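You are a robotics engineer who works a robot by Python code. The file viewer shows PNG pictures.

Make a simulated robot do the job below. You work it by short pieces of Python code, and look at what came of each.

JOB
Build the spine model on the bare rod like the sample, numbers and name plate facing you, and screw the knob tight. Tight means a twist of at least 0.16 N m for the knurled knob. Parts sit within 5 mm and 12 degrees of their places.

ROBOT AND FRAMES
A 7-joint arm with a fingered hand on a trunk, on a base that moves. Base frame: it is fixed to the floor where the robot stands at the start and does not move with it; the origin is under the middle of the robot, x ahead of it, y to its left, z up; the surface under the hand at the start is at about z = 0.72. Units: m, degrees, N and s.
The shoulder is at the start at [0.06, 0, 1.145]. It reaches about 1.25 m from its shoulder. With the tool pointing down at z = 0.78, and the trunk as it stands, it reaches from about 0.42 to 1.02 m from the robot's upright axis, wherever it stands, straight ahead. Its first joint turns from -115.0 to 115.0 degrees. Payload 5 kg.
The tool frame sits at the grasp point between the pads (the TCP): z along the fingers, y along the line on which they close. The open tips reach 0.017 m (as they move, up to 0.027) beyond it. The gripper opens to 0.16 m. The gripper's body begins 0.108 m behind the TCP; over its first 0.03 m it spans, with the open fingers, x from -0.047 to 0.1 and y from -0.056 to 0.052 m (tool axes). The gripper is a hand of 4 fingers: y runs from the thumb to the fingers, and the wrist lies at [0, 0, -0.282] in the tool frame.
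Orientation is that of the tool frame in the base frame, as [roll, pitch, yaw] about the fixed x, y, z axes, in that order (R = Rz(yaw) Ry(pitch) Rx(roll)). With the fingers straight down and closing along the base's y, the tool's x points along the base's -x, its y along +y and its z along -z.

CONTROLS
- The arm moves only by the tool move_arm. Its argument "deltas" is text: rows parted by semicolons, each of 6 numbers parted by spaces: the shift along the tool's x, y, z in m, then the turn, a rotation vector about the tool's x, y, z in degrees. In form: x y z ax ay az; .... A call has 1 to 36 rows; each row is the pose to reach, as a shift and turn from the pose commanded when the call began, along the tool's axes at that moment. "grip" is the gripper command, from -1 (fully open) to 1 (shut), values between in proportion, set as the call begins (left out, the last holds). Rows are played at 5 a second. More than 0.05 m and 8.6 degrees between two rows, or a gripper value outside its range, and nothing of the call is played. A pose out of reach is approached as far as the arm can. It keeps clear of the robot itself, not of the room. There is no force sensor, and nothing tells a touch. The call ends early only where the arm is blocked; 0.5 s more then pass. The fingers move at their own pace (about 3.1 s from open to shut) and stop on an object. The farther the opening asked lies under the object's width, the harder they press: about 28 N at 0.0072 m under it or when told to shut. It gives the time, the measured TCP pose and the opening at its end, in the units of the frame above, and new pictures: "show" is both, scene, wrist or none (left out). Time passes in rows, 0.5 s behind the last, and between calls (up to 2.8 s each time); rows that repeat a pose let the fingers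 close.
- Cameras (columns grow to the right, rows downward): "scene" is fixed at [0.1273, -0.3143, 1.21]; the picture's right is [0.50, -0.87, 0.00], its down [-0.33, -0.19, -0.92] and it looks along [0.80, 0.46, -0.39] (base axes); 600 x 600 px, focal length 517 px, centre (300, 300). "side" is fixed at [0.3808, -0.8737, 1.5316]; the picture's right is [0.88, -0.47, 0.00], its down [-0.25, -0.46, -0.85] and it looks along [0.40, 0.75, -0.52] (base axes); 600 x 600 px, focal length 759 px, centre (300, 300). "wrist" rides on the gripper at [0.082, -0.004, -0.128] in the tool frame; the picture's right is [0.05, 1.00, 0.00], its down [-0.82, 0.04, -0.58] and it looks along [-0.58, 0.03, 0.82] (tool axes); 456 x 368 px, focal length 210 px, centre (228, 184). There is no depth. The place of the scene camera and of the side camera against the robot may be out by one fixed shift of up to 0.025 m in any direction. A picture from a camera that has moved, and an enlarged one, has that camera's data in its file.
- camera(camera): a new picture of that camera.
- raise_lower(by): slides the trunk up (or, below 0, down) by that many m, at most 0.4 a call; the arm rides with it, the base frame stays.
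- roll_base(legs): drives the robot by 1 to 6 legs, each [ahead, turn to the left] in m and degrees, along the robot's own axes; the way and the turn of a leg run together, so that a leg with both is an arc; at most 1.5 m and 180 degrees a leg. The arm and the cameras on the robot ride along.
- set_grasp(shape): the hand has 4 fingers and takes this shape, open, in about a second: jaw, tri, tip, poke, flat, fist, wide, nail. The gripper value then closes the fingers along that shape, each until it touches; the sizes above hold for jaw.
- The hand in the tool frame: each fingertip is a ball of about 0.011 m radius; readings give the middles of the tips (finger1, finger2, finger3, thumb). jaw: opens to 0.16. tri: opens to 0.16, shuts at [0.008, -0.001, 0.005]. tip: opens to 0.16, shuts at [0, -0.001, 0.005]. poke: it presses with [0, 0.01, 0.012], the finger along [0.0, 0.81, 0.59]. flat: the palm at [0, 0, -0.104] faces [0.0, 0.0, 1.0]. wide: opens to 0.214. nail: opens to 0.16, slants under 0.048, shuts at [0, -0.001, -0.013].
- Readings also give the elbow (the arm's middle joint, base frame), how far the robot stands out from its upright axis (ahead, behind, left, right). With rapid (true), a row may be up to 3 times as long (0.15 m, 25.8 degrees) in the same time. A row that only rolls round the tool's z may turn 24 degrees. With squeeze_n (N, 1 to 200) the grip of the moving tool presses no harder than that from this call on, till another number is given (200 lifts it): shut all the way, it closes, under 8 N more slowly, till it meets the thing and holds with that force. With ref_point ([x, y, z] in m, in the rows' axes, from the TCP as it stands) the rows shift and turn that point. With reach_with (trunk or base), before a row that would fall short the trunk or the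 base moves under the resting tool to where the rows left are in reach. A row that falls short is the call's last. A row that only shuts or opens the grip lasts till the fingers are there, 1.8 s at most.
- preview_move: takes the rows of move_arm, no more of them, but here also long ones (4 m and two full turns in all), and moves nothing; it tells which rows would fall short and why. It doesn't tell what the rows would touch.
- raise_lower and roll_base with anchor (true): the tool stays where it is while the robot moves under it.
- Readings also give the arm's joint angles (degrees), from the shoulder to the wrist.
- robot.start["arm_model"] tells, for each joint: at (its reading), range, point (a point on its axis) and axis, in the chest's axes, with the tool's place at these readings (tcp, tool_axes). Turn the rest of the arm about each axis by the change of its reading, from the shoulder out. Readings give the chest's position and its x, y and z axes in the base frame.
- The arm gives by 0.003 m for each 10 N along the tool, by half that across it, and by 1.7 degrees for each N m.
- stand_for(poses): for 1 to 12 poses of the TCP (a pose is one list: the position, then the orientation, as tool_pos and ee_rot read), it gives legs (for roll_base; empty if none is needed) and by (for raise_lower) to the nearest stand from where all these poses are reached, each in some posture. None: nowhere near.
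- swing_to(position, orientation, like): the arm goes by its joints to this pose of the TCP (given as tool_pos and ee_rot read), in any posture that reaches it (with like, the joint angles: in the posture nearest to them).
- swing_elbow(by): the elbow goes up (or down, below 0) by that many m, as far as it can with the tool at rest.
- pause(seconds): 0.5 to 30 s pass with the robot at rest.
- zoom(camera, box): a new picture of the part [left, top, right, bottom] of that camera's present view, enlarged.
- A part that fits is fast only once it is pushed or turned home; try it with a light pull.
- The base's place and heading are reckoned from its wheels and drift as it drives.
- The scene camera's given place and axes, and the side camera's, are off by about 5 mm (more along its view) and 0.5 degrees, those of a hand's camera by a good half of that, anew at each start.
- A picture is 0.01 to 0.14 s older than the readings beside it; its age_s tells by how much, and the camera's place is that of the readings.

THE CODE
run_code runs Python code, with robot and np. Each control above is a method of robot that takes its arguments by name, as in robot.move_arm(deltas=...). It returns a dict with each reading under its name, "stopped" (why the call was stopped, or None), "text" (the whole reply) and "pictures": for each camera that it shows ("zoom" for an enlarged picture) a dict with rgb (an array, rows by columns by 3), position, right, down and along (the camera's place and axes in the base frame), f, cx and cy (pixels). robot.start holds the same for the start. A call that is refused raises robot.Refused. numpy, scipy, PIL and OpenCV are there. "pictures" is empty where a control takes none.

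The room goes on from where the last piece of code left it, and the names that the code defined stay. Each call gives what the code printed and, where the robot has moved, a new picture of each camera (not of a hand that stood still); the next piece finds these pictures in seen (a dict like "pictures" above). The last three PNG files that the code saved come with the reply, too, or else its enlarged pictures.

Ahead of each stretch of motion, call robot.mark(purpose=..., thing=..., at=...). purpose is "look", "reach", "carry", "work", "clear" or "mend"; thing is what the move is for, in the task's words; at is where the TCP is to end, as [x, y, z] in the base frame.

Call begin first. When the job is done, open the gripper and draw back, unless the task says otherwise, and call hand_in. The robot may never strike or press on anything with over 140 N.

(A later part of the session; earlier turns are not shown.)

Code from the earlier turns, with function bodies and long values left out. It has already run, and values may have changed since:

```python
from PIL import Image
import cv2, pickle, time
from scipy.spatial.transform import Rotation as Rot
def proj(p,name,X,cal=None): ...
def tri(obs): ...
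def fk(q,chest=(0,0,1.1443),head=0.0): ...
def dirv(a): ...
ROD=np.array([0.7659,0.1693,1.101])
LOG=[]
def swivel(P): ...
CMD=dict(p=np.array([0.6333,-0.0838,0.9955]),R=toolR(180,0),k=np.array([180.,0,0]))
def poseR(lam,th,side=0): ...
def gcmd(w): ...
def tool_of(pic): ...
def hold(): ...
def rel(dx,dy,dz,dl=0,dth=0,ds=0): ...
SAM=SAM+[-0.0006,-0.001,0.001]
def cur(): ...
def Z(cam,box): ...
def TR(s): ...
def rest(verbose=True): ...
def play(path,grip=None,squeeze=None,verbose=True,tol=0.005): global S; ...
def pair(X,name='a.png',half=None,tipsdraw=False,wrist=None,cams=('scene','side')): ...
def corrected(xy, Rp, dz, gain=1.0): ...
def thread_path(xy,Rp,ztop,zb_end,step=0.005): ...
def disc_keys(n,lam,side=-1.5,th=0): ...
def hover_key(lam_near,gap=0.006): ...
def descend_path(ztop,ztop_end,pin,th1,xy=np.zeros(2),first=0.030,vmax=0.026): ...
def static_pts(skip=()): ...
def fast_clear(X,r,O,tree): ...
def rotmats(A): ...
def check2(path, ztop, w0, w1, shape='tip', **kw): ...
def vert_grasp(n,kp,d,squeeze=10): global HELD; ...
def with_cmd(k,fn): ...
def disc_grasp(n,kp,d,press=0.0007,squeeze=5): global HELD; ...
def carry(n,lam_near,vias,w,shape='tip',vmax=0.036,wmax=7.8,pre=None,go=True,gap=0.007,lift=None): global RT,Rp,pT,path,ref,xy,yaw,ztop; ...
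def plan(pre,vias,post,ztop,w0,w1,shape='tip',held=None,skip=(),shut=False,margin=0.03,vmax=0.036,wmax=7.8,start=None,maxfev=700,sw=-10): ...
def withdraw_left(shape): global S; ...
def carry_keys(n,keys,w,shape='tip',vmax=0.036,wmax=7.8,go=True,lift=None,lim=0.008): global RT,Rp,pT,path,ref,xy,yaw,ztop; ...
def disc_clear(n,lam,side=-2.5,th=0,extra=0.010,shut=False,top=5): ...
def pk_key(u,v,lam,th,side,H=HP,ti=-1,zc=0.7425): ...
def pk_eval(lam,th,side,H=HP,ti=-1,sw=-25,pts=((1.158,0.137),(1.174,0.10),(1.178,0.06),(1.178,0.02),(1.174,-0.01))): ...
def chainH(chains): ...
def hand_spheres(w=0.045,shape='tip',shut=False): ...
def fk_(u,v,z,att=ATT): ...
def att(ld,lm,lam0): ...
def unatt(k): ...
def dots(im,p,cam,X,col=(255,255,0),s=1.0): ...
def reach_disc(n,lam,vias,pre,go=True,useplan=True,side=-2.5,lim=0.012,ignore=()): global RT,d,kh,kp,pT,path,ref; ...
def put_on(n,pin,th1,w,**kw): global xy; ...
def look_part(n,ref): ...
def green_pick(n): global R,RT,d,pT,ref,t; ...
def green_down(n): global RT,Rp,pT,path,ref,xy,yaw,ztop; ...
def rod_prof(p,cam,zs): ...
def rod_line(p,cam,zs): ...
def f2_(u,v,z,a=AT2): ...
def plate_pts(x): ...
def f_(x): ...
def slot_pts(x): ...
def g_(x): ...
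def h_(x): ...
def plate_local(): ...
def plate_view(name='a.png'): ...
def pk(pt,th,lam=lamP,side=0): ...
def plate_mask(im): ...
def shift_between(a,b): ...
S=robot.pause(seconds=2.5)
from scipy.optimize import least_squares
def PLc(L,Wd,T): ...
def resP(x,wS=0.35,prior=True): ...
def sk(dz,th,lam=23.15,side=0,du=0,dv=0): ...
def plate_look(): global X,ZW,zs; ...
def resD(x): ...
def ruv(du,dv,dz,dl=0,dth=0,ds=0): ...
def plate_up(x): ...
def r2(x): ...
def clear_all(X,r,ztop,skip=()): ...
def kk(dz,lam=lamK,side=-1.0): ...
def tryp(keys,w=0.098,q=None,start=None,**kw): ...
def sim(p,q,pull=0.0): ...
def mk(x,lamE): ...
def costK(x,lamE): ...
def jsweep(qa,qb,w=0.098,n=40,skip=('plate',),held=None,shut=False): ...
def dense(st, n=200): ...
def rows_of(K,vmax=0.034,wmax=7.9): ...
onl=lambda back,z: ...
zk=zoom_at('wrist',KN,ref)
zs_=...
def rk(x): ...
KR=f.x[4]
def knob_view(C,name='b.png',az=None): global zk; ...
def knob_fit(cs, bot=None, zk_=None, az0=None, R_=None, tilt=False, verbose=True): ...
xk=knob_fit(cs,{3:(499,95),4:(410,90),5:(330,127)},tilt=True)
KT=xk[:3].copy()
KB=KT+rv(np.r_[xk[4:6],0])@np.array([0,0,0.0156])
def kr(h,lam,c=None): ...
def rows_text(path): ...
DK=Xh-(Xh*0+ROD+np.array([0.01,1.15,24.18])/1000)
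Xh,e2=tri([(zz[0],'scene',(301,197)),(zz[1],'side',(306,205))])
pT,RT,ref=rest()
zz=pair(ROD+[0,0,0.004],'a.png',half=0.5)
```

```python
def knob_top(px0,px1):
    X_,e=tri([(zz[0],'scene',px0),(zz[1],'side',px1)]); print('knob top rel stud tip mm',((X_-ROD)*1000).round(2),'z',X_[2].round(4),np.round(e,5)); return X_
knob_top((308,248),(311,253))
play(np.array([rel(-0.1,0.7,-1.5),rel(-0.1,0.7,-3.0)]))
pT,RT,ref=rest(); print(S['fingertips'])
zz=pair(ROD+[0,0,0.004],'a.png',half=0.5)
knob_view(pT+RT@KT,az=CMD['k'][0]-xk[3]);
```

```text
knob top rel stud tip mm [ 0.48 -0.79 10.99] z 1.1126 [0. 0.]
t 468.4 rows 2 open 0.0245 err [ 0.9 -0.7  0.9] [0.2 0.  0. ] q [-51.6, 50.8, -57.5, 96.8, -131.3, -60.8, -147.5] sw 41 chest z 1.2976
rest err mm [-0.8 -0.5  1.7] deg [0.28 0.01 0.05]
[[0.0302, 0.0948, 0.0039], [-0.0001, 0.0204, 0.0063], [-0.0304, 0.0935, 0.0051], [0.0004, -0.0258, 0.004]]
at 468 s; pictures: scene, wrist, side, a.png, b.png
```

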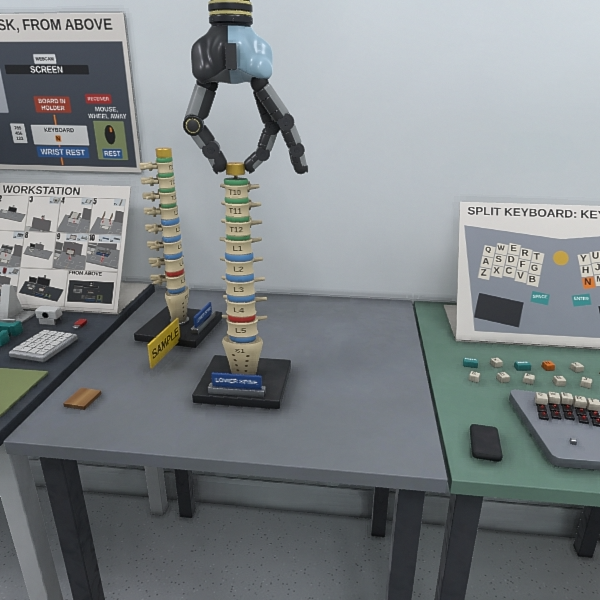

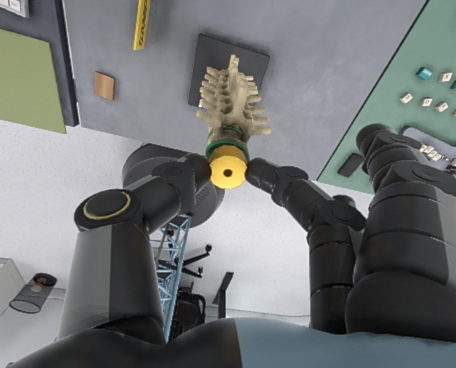

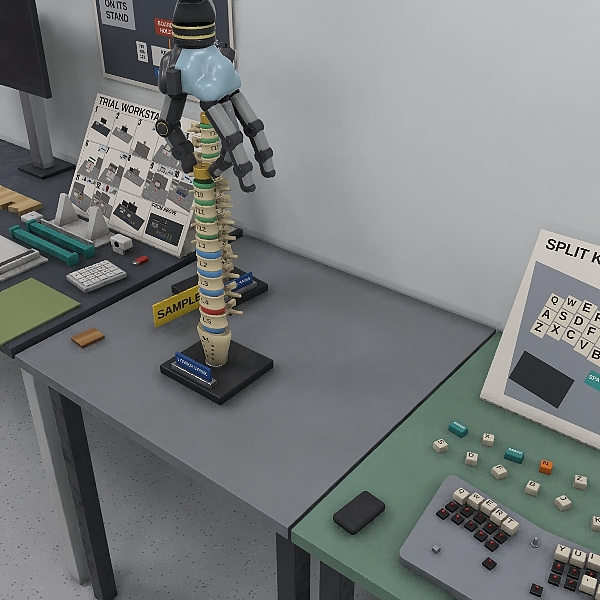

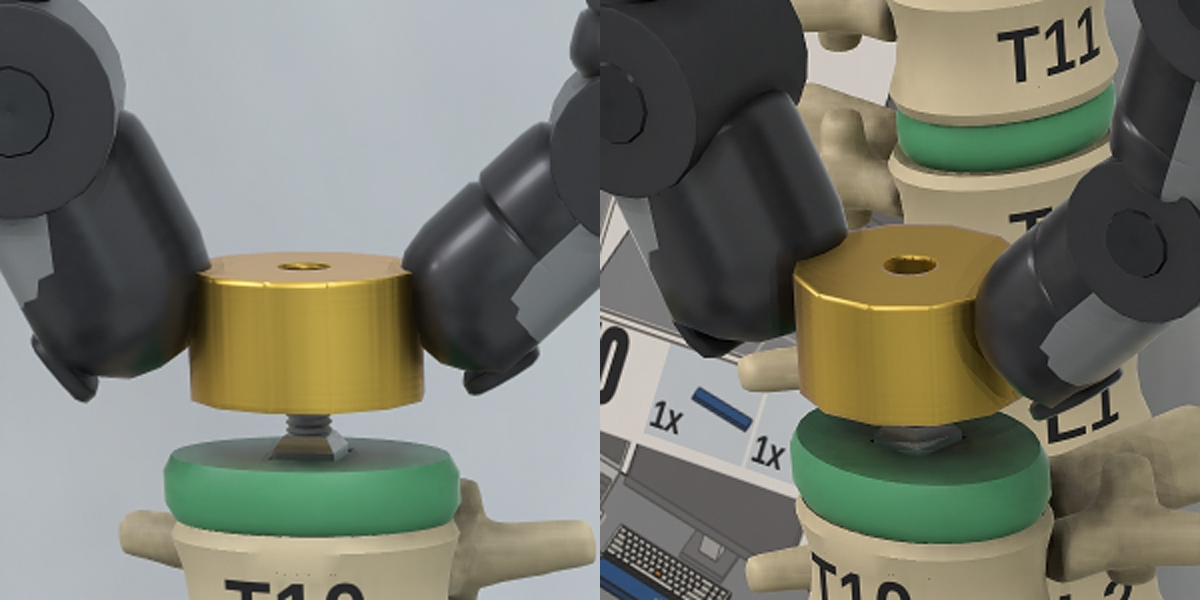

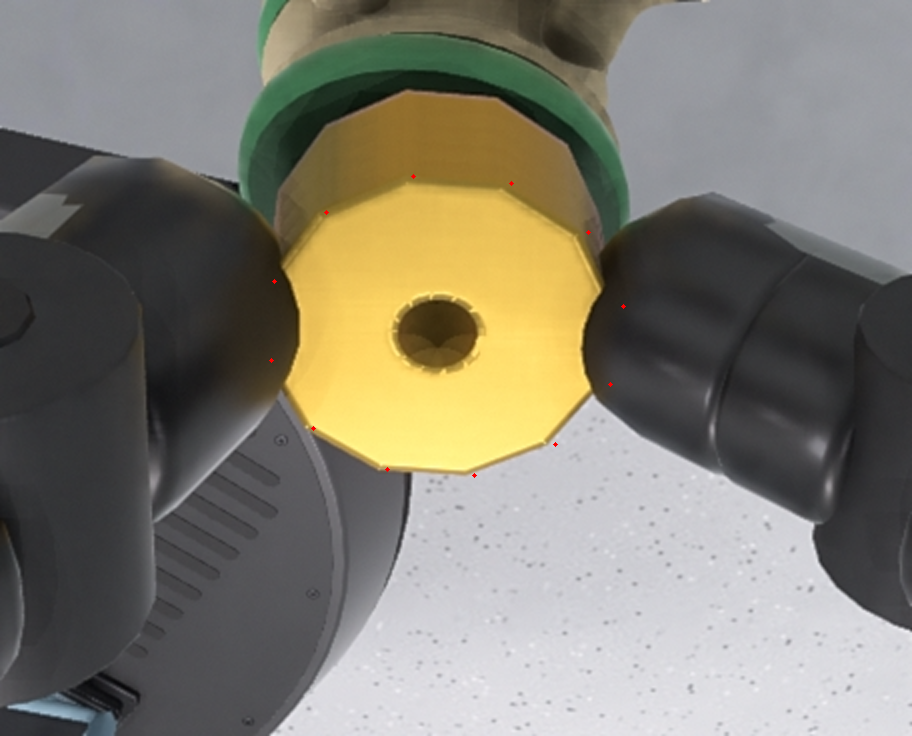

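```python
knob_top((304,266),(310,264))
def play2(path,grip=None,squeeze=None,tol=0.006,tolr=3):
    global S
    kw={}
    if grip is not None: kw['grip']=grip
    if squeeze is not None: kw['squeeze_n']=squeeze
    try: S=robot.move_arm(deltas=rows_text(path),**kw); mode='plain'
    except robot.Refused as e:
        print('refused:',e); S=robot.move_arm(deltas=rows_text(path),rapid=True,**kw); mode='rapid'
    LOG.append({k:v for k,v in S.items() if k!='pictures'})
    CMD.update(p=path[-1][:3].copy(),R=poseR(*path[-1][3:]),k=path[-1][3:].copy())
    p,R=TR(S); ep=p-CMD['p']; er=Rot.from_matrix(R@CMD['R'].T).as_rotvec(degrees=True)
    print(mode,'t',S['time'],'rows',len(path),'open',S['opening'],'err',(ep*1000).round(1),er.round(2),'q',S['joint angles'],'sw',round(swivel(fk(S['joint angles'])[2])),'turn left',S["joints allow a turn about the tool's z of"])
    if S['stopped'] or np.linalg.norm(ep)>tol or np.linalg.norm(er)>tolr: print('!!',S['text']); raise RuntimeError('move fell short')
def stroke(dl,dz=0.0,dz0=0.0,c=(0,0),wmax=22,shift=(0,0),nin=3,nout=3):
    n=2
    while True:
        i=np.arange(n); w=np.minimum(1,np.minimum((i+1)/nin,(n-i)/nout))
        if w.sum()*wmax>=abs(dl): break
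        n+=1
    t=np.cumsum(w)/w.sum(); l0=CMD['k'][0]; cc=np.r_[np.array(c)/1000,0]; C=CMD['p']+poseR(l0,0,0)@cc
    return np.array([np.r_[C-poseR(l0+dl*ti,0,0)@cc+np.r_[np.array(shift)*ti,dz*ti+dz0*min(1,(j+1)/3)]/1000,l0+dl*ti,0,0] for j,ti in enumerate(t)])
p=stroke(-300,dz=-1.0,dz0=-1.0,c=(0.4,-0.7),wmax=20,nin=4)
print(np.diff(np.vstack([cur(),p]),axis=0)[:,3].round(0))
robot.mark(purpose='work',thing='knurled knob',at=p[-1,:3].round(4).tolist())
play2(p)
pT,RT,ref=rest(); print(S['fingertips'])
zz=pair(ROD+[0,0,0.004],'a.png',half=0.5)
knob_view(pT+RT@KT,az=CMD['k'][0]-xk[3]);
```

```text
knob top rel stud tip mm [0.69 0.24 8.88] z 1.1105 [0.0002 0.0002]
[ -5. -10. -15. -19. -19. -19. -19. -19. -19. -19. -19. -19. -19. -19. -19. -19. -13.  -6.]
plain t 472.5 rows 18 open 0.0249 err [0.3 0.7 1.6] [-0.08 -0.21 -0.17] q [-60.7, 78.9, -90.0, 96.7, -101.0, -88.5, 139.1] sw 82 turn left [30.0, -340.0]
rest err mm [-0.5  2.3  2.7] deg [-0.17 -0.03 -0.25]
[[0.0302, 0.0948, 0.0039], [-0.0001, 0.0204, 0.0063], [-0.0304, 0.0935, 0.0051], [0.0004, -0.0258, 0.004]]
at 473 s; pictures: scene, wrist, side, a.png, b.png
```

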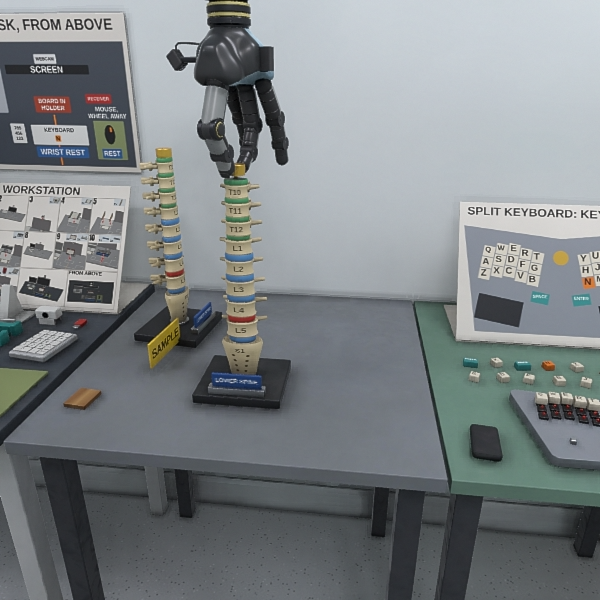

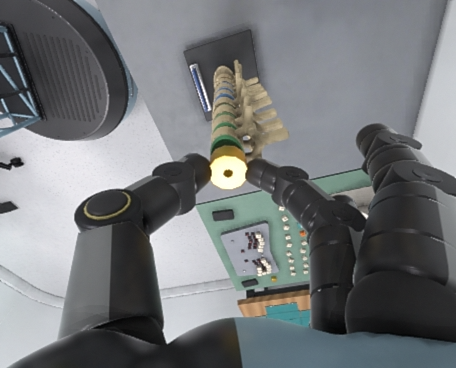

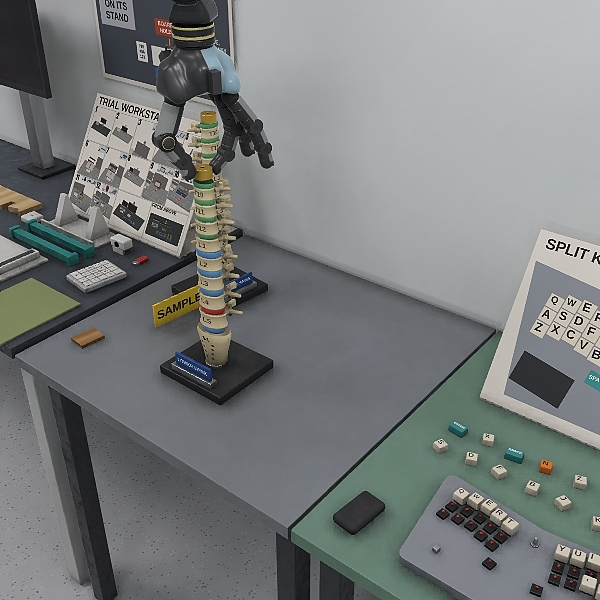

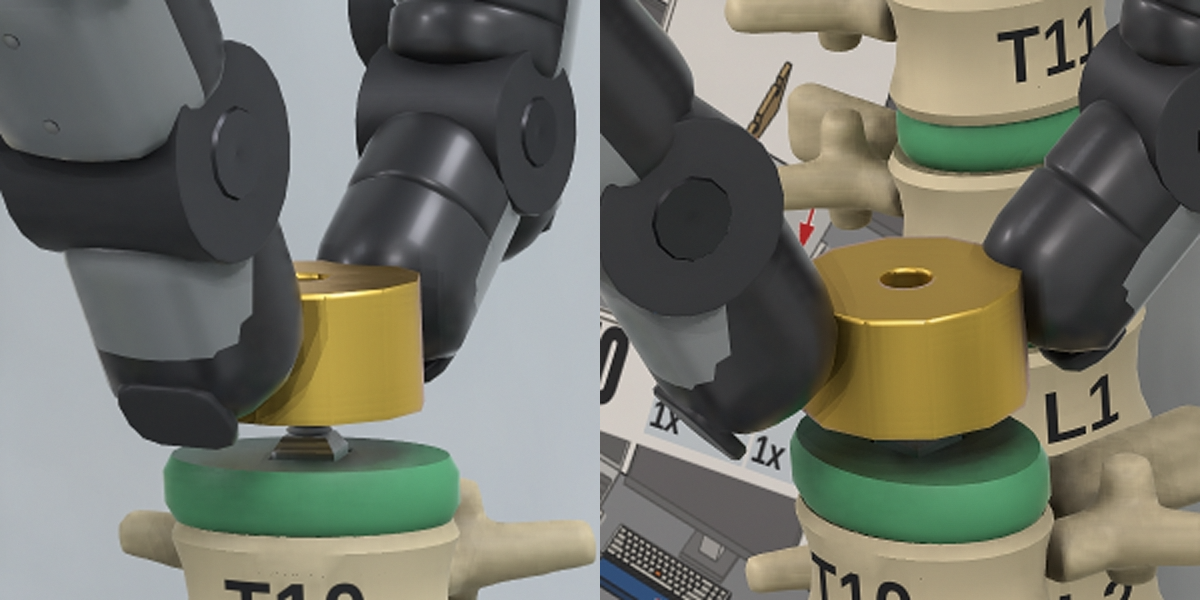

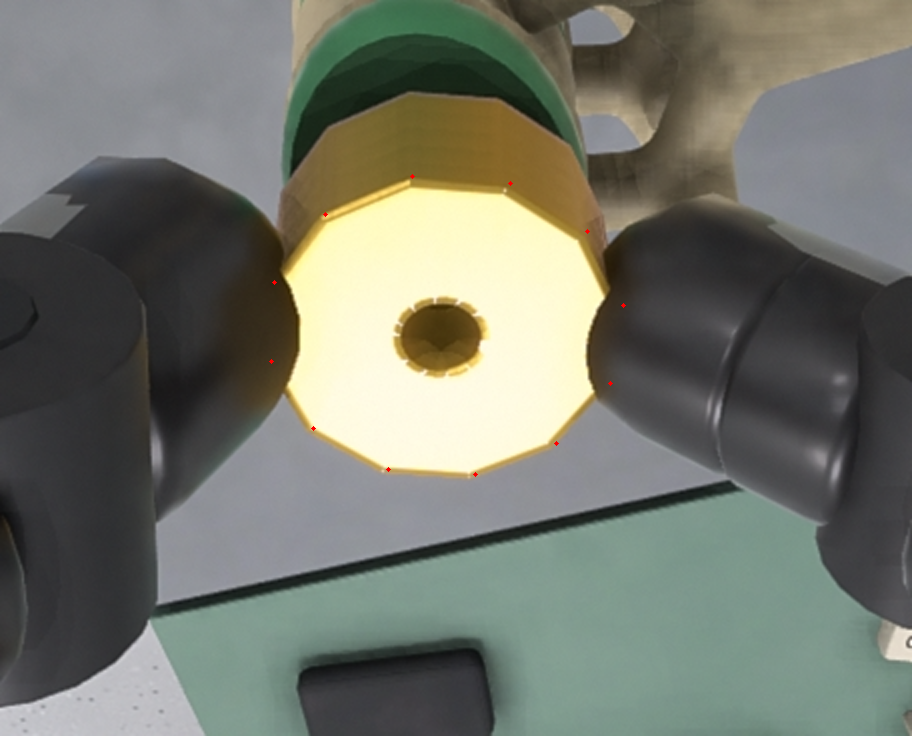

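```python
KH=[(0,1.1105)]
X1=knob_top((303,276),(306,278)); KH.append((300,X1[2]))
robot.mark(purpose='reach',thing='knurled knob',at=CMD['p'].round(4).tolist())
p=np.vstack([hold(),stroke(300,c=(0.4,-0.7),wmax=23.5,nin=2,nout=2)])
play2(p,grip=gcmd(0.042))
pT,RT,ref=rest(); print(S['fingertips'])
zz=pair(ROD+[0,0,0.004],'a.png',half=0.5)
print(knob_view(X1-DK,az=CMD['k'][0]-xk[3]))
```

```text
knob top rel stud tip mm [-0.3  -0.41  7.62] z 1.1092 [0. 0.]
plain t 477.6 rows 15 open 0.0424 err [-0.3 -0.6 -1.2] [-0.2   0.11  0.03] q [-52.1, 51.7, -58.2, 96.7, -130.7, -61.1, -147.7] sw 42 turn left [330.0, -40.0]
rest err mm [-0.6  0.3  0.4] deg [-0.16  0.15  0.16]
[[0.03, 0.1248, -0.015], [-0.0003, 0.0313, 0.0063], [-0.0298, 0.1241, -0.0146], [0.0005, -0.0341, 0.0042]]
[[616.0, 394.0], [630.0, 316.0], [595.0, 241.0], [517.0, 192.0], [418.0, 184.0], [329.0, 222.0], [277.0, 291.0], [273.0, 370.0], [315.0, 438.0], [390.0, 479.0], [479.0, 485.0], [561.0, 454.0]]
at 478 s; pictures: scene, wrist, side, a.png, b.png
```

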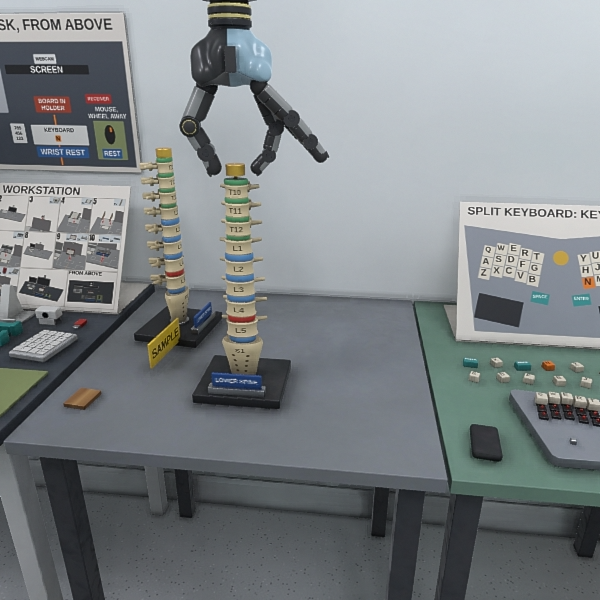

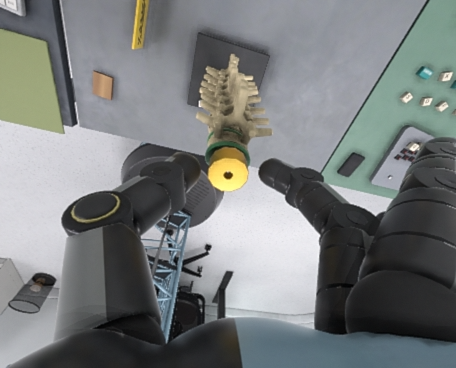

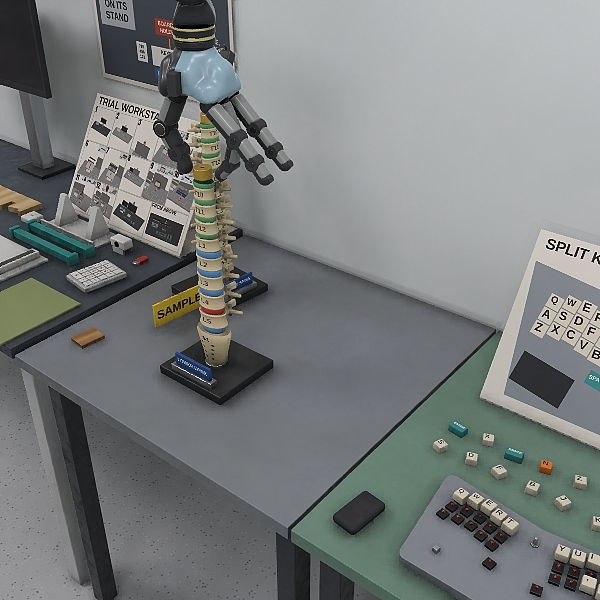

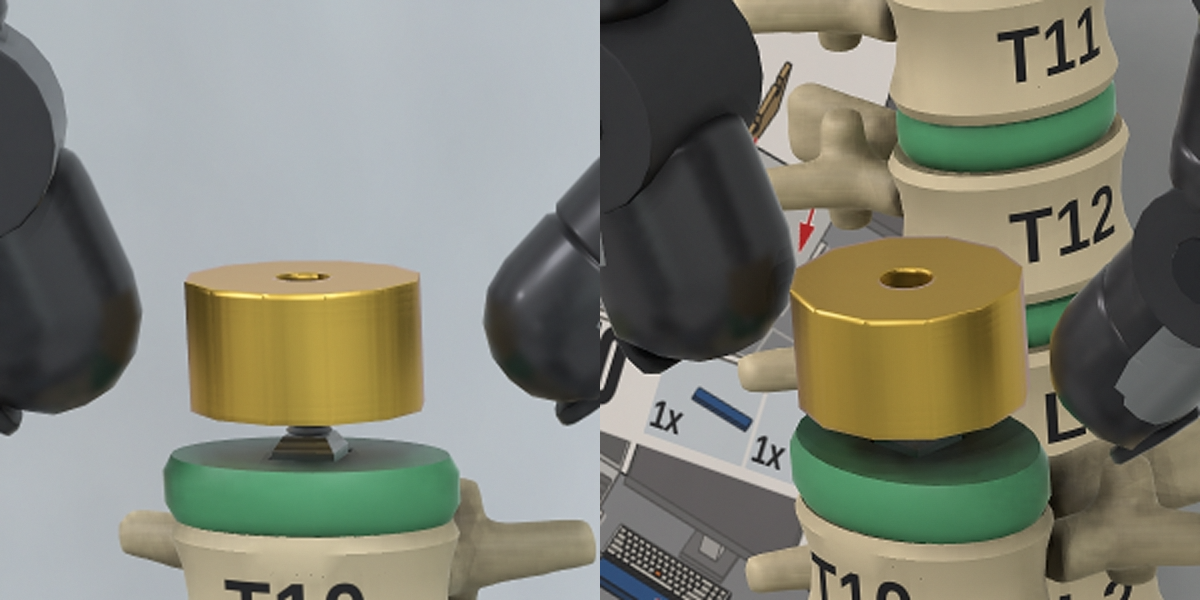

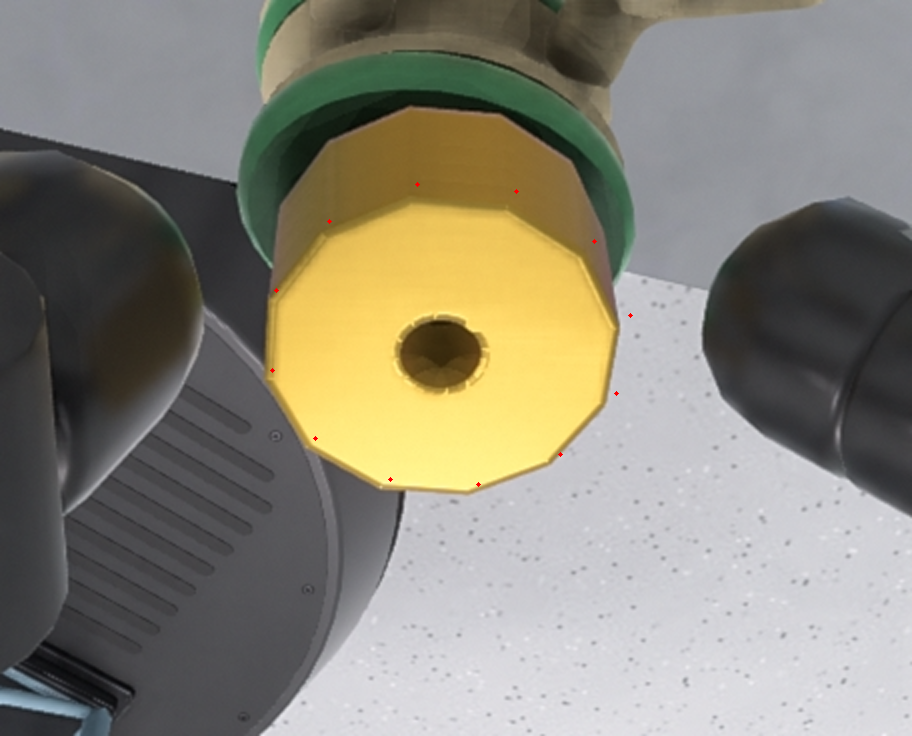

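```python
cs=dict(enumerate([(605,405),(619,328),(586,253),(509,205),(413,198),(324,233),(271,300),(266,378),(307,446),(381,488),(469,493),(551,464)]))
xk2=knob_fit(cs,{3:(500,114),4:(412,107),5:(329,141)})
def turn(dl,dz,dz0=0.0,c=(0.2,-0.8),squeeze=10,shift0=(0,0),wmax=22,grip=0.018):
    global pT,RT,ref,zz
    k0=rel(shift0[0],shift0[1],0); p0=CMD['p'].copy(); CMD['p']=k0[:3].copy(); p=stroke(dl,dz=dz,dz0=dz0,c=c,wmax=wmax); CMD['p']=p0
    robot.mark(purpose='work',thing='knurled knob',at=p[-1,:3].round(4).tolist())
    play2(np.vstack([hold(),p]),grip=gcmd(grip),squeeze=squeeze)
    pT,RT,ref=rest(); print(S['fingertips'])
    zz=pair(ROD+[0,0,0.004],'a.png',half=0.5); knob_view(pT+RT@KT,az=CMD['k'][0]-xk[3])
turn(-300,dz=-1.3,dz0=-0.3)
```

```text
top centre in tool mm [-0.74 -0.43  2.32] az 108.0 tilt [0. 0.] rms 0.78
plain t 482.6 rows 17 open 0.0257 err [-0.8  1.5  0.2] [-0.31  0.07 -0.27] q [-60.6, 79.0, -89.8, 96.7, -101.2, -88.4, 139.1] sw 82 turn left [30.0, -340.0]
rest err mm [-1.2  0.1  2.6] deg [-0.38  0.17 -0.23]
[[0.0303, 0.0953, 0.0046], [0.0005, 0.0226, 0.0058], [-0.0296, 0.097, 0.004], [0.0007, -0.0254, 0.0042]]
at 483 s; pictures: scene, wrist, side, a.png, b.png
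```

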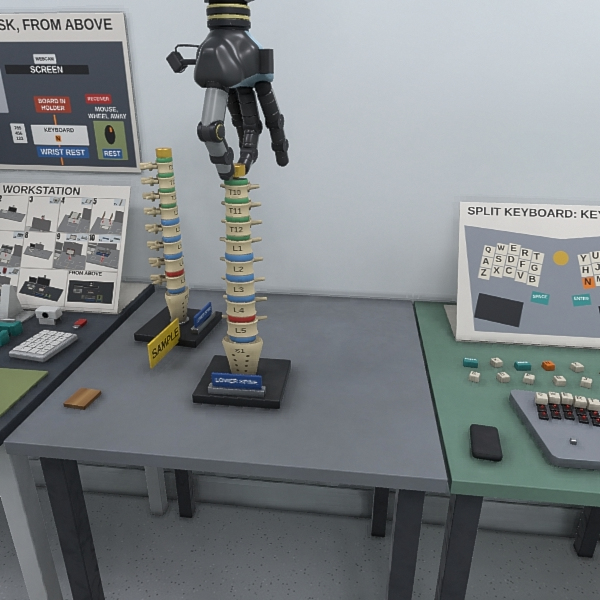

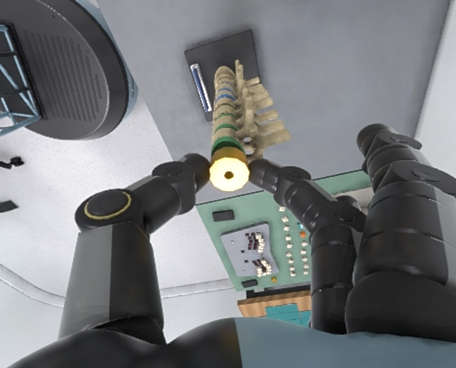

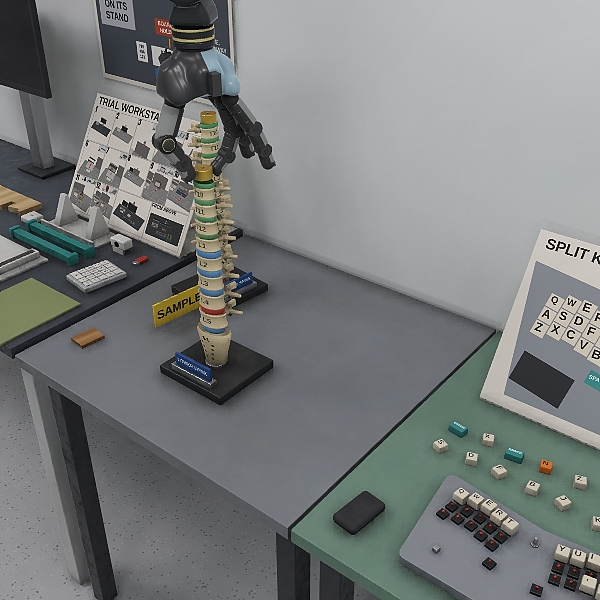

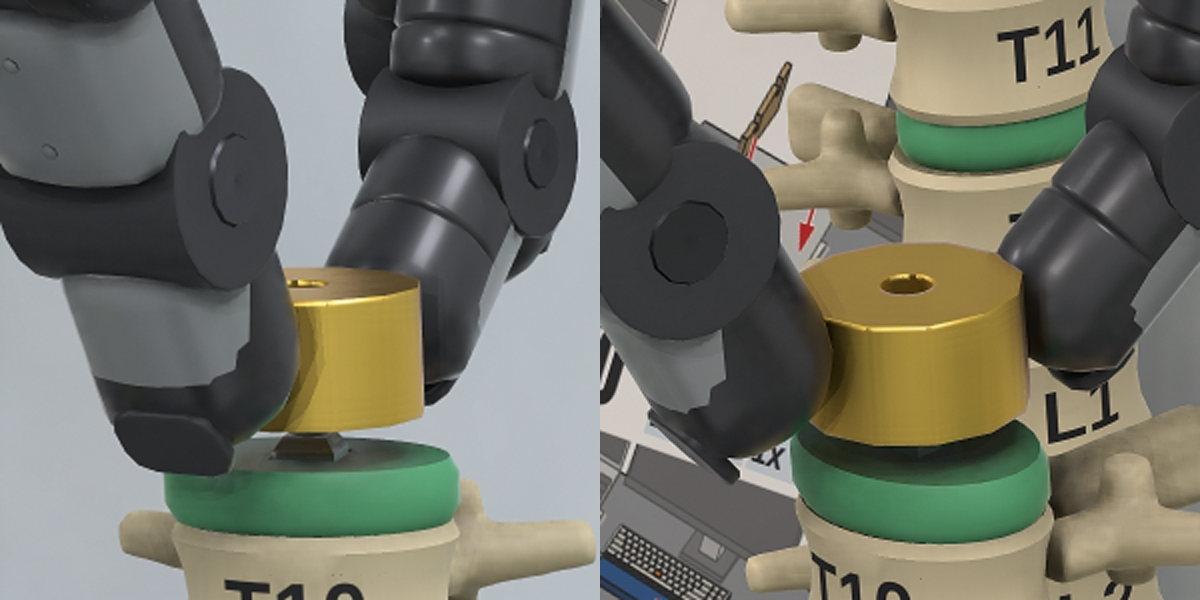

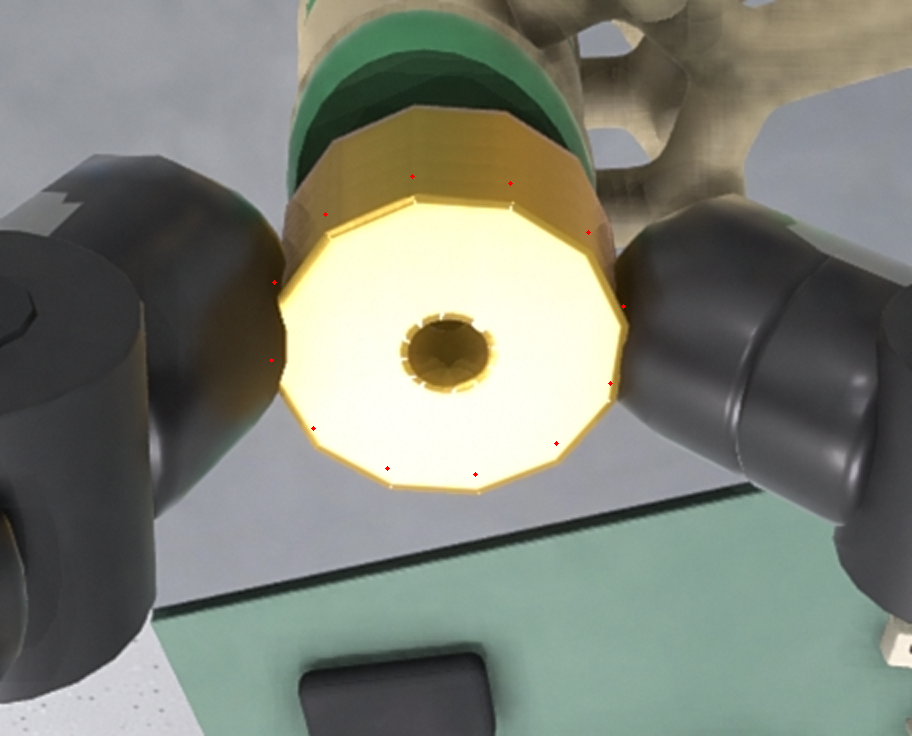

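```python
X2=knob_top((303,283),(306,284)); KH.append((600,X2[2]))
Xs_,e=tri([(zs_[0],'scene',(284,233)),(zs_[1],'side',(294,229))]); print('sample knob top',Xs_,e,SAM)
ims=[]
for z_,c in zip(zs_[:2],('scene','side')):
    i1=cv2.resize(z_['rgb'],None,fx=1.6,fy=1.6,interpolation=cv2.INTER_CUBIC)
    dots(i1,z_,c,np.array([Xs_+[0,0,-0.016]+KR*dirv(10*i) for i in range(36)]),s=1.6,col=(255,0,0)); ims.append(i1)
Image.fromarray(np.hstack(ims)).save('a.png')
```

```text
knob top rel stud tip mm [-0.34 -0.38  6.79] z 1.1084 [0. 0.]
sample knob top [0.8761 0.4211 1.1058] [np.float64(6.84534932540962e-05), np.float64(6.845349325370552e-05)] [0.877  0.4198 1.106 ]
at 483 s; pictures: a.png
```

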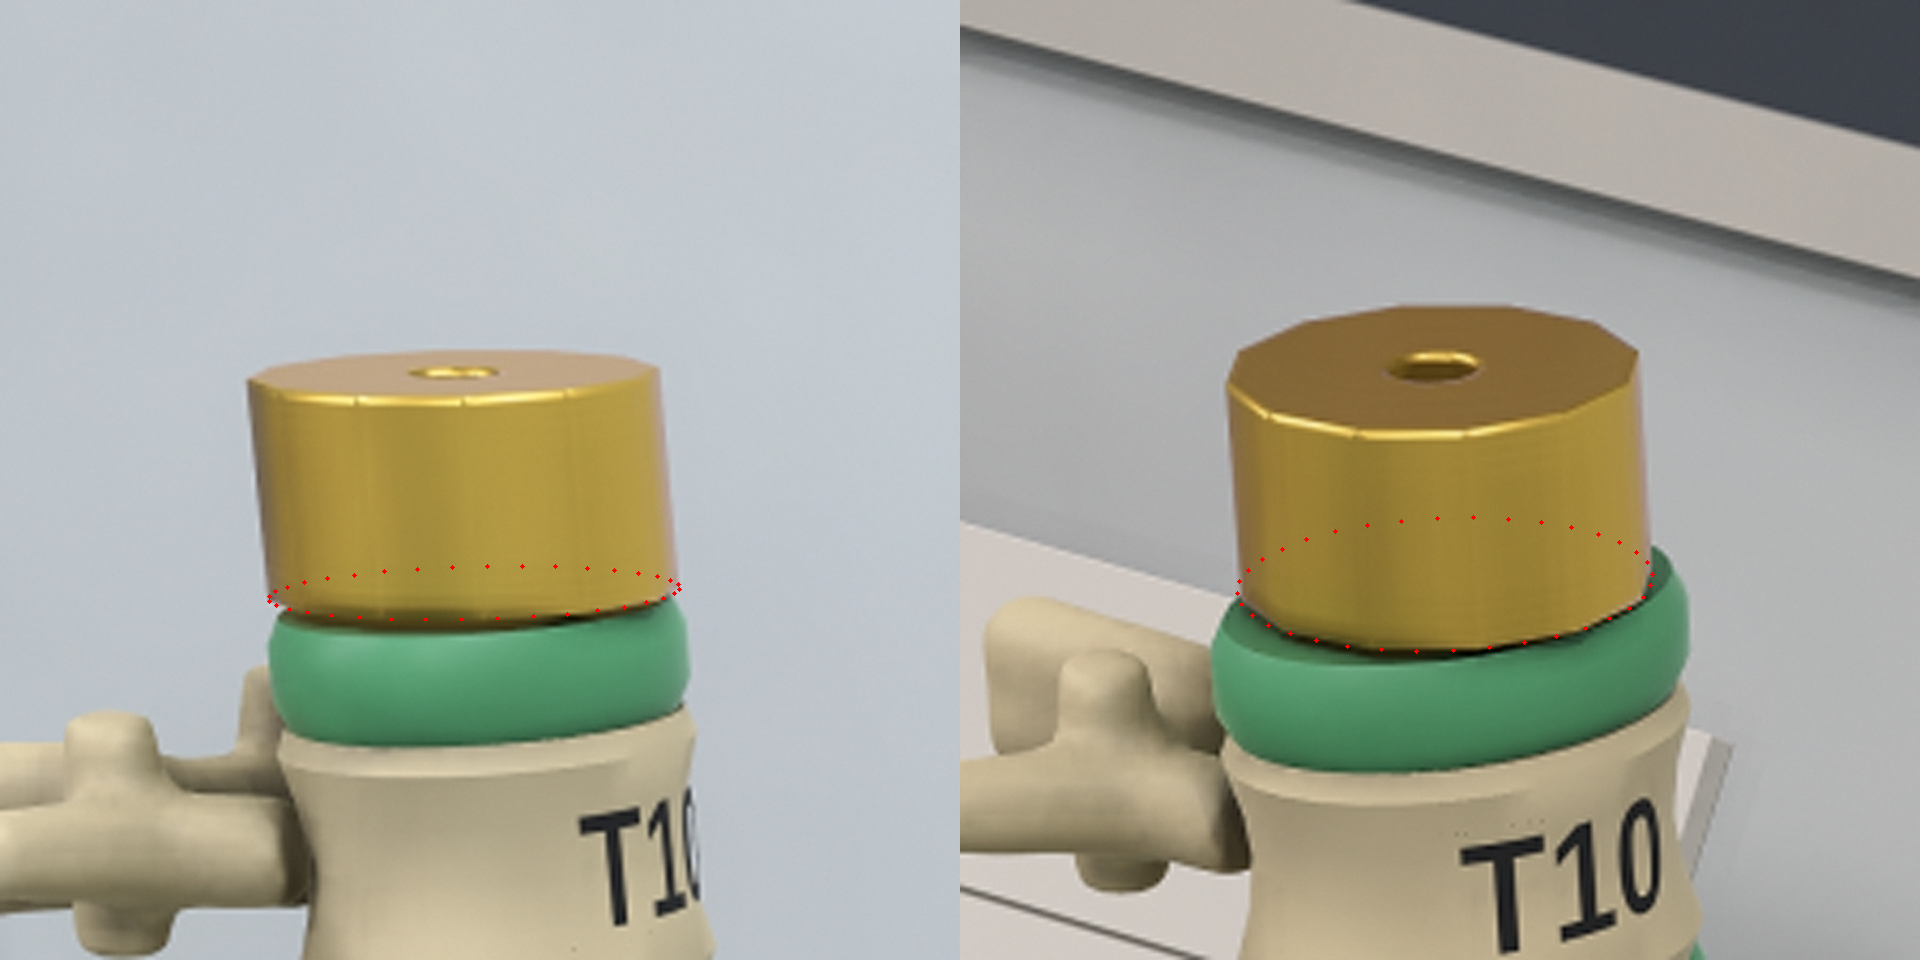

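```python
def rewind(dl=300,dz=0.0,shift=(0,0),c=(0.2,-0.8)):
    global pT,RT,ref
    p=np.vstack([hold(),stroke(dl,dz=dz,shift=shift,c=c,wmax=23.5,nin=2,nout=2)])
    robot.mark(purpose='reach',thing='knurled knob',at=p[-1,:3].round(4).tolist())
    play2(p,grip=gcmd(0.040)); pT,RT,ref=rest()
def knob_auto(x0=None,name=None,verbose=True):
    # fits the top twelve-gon's far half and the bottom's near half (the silhouette) in the wrist zoom
    global zk
    zk=Z('wrist',[178,135,282,219]); im=cv2.resize(zk['rgb'],None,fx=2,fy=2,interpolation=cv2.INTER_CUBIC); f=cv2.GaussianBlur(im.astype(float),(0,0),1.0)
    m=((f[...,0]-f[...,2]>28)&(f[...,0]>=f[...,1]-2)).astype(np.uint8); m=cv2.morphologyEx(m,cv2.MORPH_OPEN,np.ones((5,5),np.uint8))
    n,lab=cv2.connectedComponents(m); l=lab[430,445]; cnt=max(cv2.findContours((lab==l).astype(np.uint8),cv2.RETR_EXTERNAL,cv2.CHAIN_APPROX_NONE)[0],key=len)[:,0].astype(float)
    cnt=cnt[(cnt[:,1]>412)|((cnt[:,1]<185)&(np.abs(cnt[:,0]-445)<125))][::3]; p,R=tool_of(ref)
    def poly(x):
        A=np.array([[x[0]+KR*np.cos(np.radians(x[3]-30*i)),x[1]+KR*np.sin(np.radians(x[3]-30*i)),x[2]+dz] for dz in (0,0.0156) for i in range(12)])
        uv=proj(zk,'wrist',p+A@R.T)*2; from scipy.spatial import ConvexHull; return ConvexHull(uv).equations,uv
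    def r_(x): E,_=poly(x); return (cnt@E[:,:2].T+E[:,2]).max(1)
    best=min((least_squares(r_,np.r_[0,-0.0005,0.002,a],x_scale=[1e-3]*3+[1],loss='soft_l1',f_scale=1.0) for a in (97,107,117)),key=lambda f:f.cost); x=best.x; x[3]=(x[3]-90)%30+90
    if verbose: print('knob in tool mm',(x[:3]*1000).round(2),'corner angle',x[3].round(1),'world corner az',((CMD['k'][0]-x[3])%30).round(1),'rms',np.sqrt(np.mean(best.fun**2)).round(2))
    if name:
        for u_,v_ in poly(x)[1]: cv2.circle(im,(int(u_),int(v_)),2,(255,0,0),-1)
        Image.fromarray(im).save(name)
    return x
knob_auto()
rewind(300,dz=0.3,shift=-0.4*dirv(35)[:2]); xa=knob_auto()
assert abs(xa[3]-107)<5 and np.abs(xa[:2]).max()<0.002
turn(-300,dz=-0.8); knob_auto(name='b.png');
```

```text
knob in tool mm [0.74 0.02 0.16] corner angle 107.0 world corner az 18.0 rms 0.6
plain t 487.7 rows 15 open 0.0403 err [-0.  -0.   0.4] [0.02 0.14 0.33] q [-52.0, 51.8, -58.3, 96.7, -130.3, -61.3, -148.3] sw 42 turn left [330.0, -40.0]
rest err mm [-0.2  1.9  1.2] deg [0.13 0.21 0.42]
knob in tool mm [ 0.59 -0.51 -0.13] corner angle 107.2 world corner az 17.8 rms 0.72
plain t 492.3 rows 17 open 0.0264 err [0.6 1.3 0.3] [-0.32  0.17 -0.07] q [-60.6, 79.1, -89.9, 96.6, -101.1, -88.6, 139.0] sw 82 turn left [30.0, -340.0]
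rest err mm [-0.6  1.4  0.8] deg [-0.3   0.21 -0.04]
[[0.0303, 0.095, 0.0045], [0.0002, 0.0209, 0.0043], [-0.0295, 0.106, 0.0009], [0.0001, -0.0248, 0.0039]]
knob in tool mm [ 42.32  -2.84 -77.83] corner angle 104.1 world corner az 20.9 rms 63.92
at 492 s; pictures: scene, wrist, side, a.png, b.png
```

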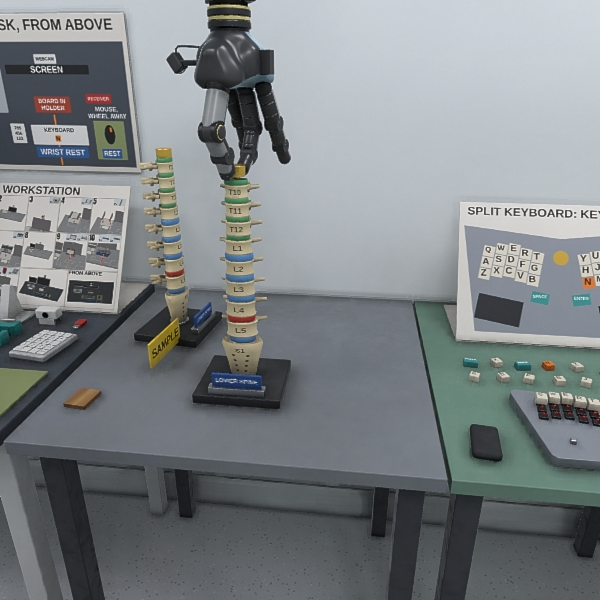

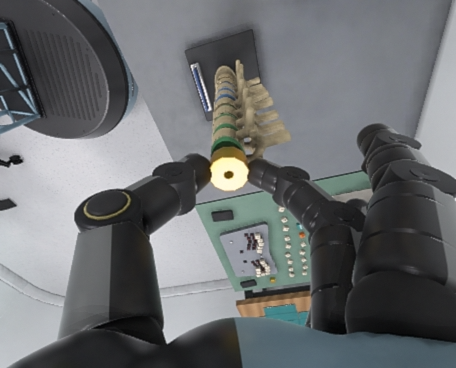

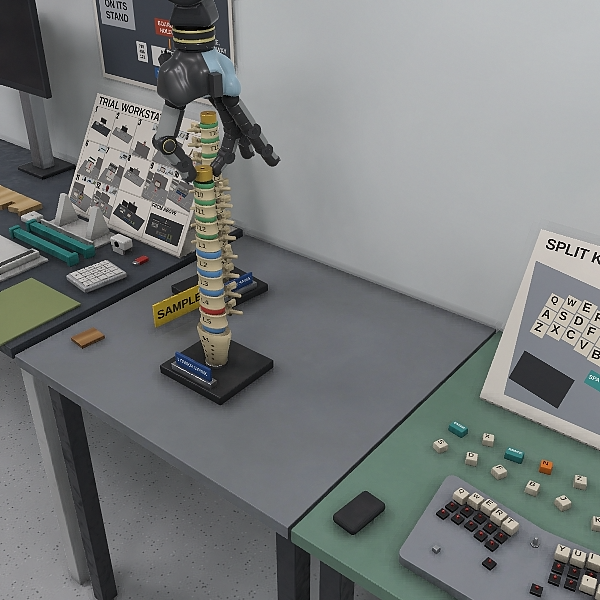

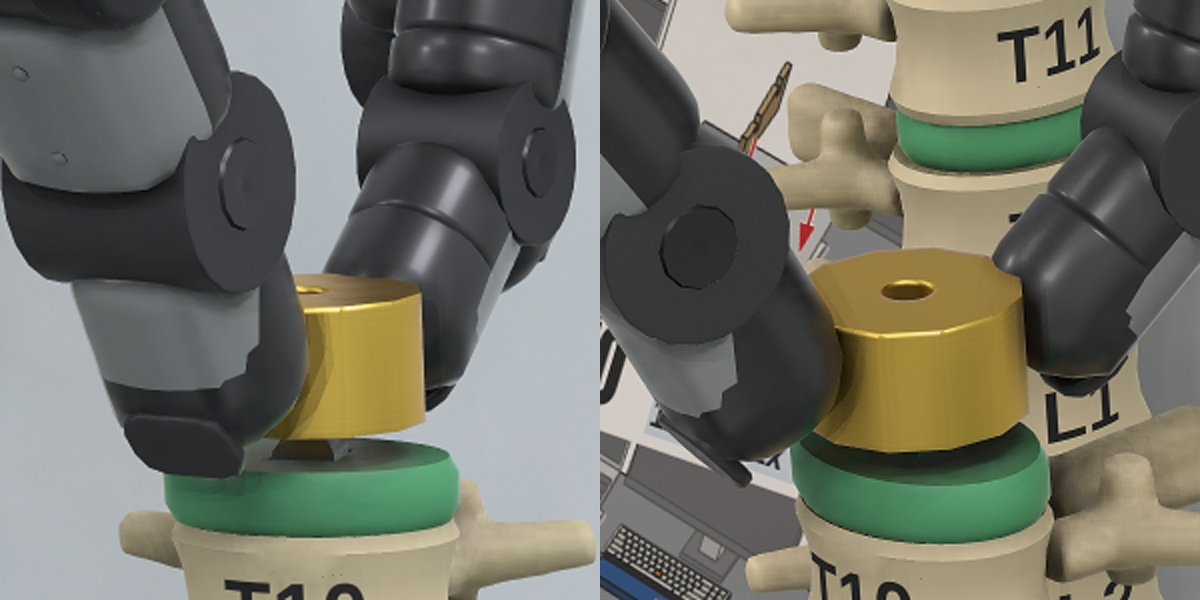

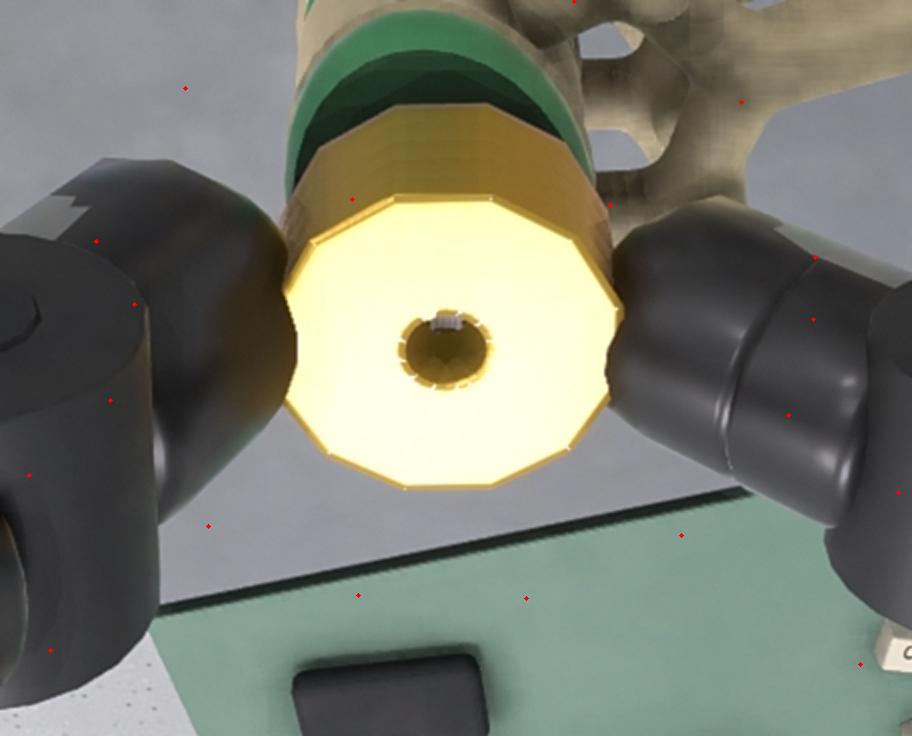

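```python
X3=knob_top((303,290),(307,290)); KH.append((900,X3[2]))
x_=knob_fit({1:(623,310),2:(575,238),3:(492,195),4:(394,195),5:(312,241),8:(328,454),9:(405,489),10:(493,488),11:(571,450)},{3:(487,103),4:(396,104)})
def knob_auto(name=None,verbose=True):
    global zk
    from scipy.spatial import ConvexHull
    zk=Z('wrist',[178,135,282,219]); im=cv2.resize(zk['rgb'],None,fx=2,fy=2,interpolation=cv2.INTER_CUBIC); f=cv2.GaussianBlur(im.astype(float),(0,0),1.0)
    m=((f[...,0]-f[...,2]>28)&(f[...,0]>=f[...,1]-2)).astype(np.uint8); m[:,:300]=0; m[:,585:]=0; m[:85]=0; m=cv2.morphologyEx(m,cv2.MORPH_OPEN,np.ones((5,5),np.uint8))
    n,lab=cv2.connectedComponents(m); l=lab[430,445]; cnt=max(cv2.findContours((lab==l).astype(np.uint8),cv2.RETR_EXTERNAL,cv2.CHAIN_APPROX_NONE)[0],key=len)[:,0].astype(float)
    cnt=cnt[(np.abs(cnt[:,0]-443)<125)&((cnt[:,1]>400)|(cnt[:,1]<200))][::3]; p,R=tool_of(ref)
    def poly(x):
        A=np.array([[x[0]+KR*np.cos(np.radians(x[3]-30*i)),x[1]+KR*np.sin(np.radians(x[3]-30*i)),x[2]+dz] for dz in (0,0.0156) for i in range(12)])
        uv=proj(zk,'wrist',p+A@R.T)*2; return ConvexHull(uv).equations,uv
    def r_(x): E,_=poly(x); return np.r_[(cnt@E[:,:2].T+E[:,2]).max(1),(x[2]-0.001)/0.001]
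    best=min((least_squares(r_,np.r_[0,-0.0005,0.001,a],x_scale=[1e-3]*3+[1],loss='soft_l1',f_scale=1.0) for a in (97,107,117)),key=lambda f:f.cost); x=best.x; x[3]=(x[3]-90)%30+90
    if verbose: print('knob in tool mm',(x[:3]*1000).round(2),'corner angle',x[3].round(1),'lam',CMD['k'][0].round(1),'world corner az',((CMD['k'][0]-x[3])%30).round(1),'rms',np.sqrt(np.mean(best.fun**2)).round(2))
    if name:
        for u_,v_ in poly(x)[1]: cv2.circle(im,(int(u_),int(v_)),2,(255,0,0),-1)
        Image.fromarray(im).save(name)
    return x
xa=knob_auto()
rewind(300+106-x_[3],dz=0.3); xa=knob_auto(name='b.png')
zz=pair(ROD+[0,0,0.004],'a.png',half=0.5)
```

```text
knob top rel stud tip mm [-0.22 -0.24  5.9 ] z 1.1075 [0. 0.]
top centre in tool mm [-0.12 -0.08  1.9 ] az 101.2 tilt [-0.  0.] rms 1.34
knob in tool mm [ 1.15 -0.12 -0.01] corner angle 101.2 lam 95.0 world corner az 23.8 rms 0.63
plain t 497.6 rows 15 open 0.0407 err [-0.3  0.4  0.1] [-0.14  0.01 -0.25] q [-52.2, 51.9, -58.4, 96.7, -130.3, -61.2, -152.5] sw 43 turn left [340.0, -40.0]
rest err mm [-0.2  0.9  0.7] deg [-0.14  0.16 -0.09]
knob in tool mm [ 1.25 -0.25  0.57] corner angle 105.8 lam 399.8 world corner az 24.0 rms 0.72
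at 498 s; pictures: scene, wrist, side, b.png, a.png
```

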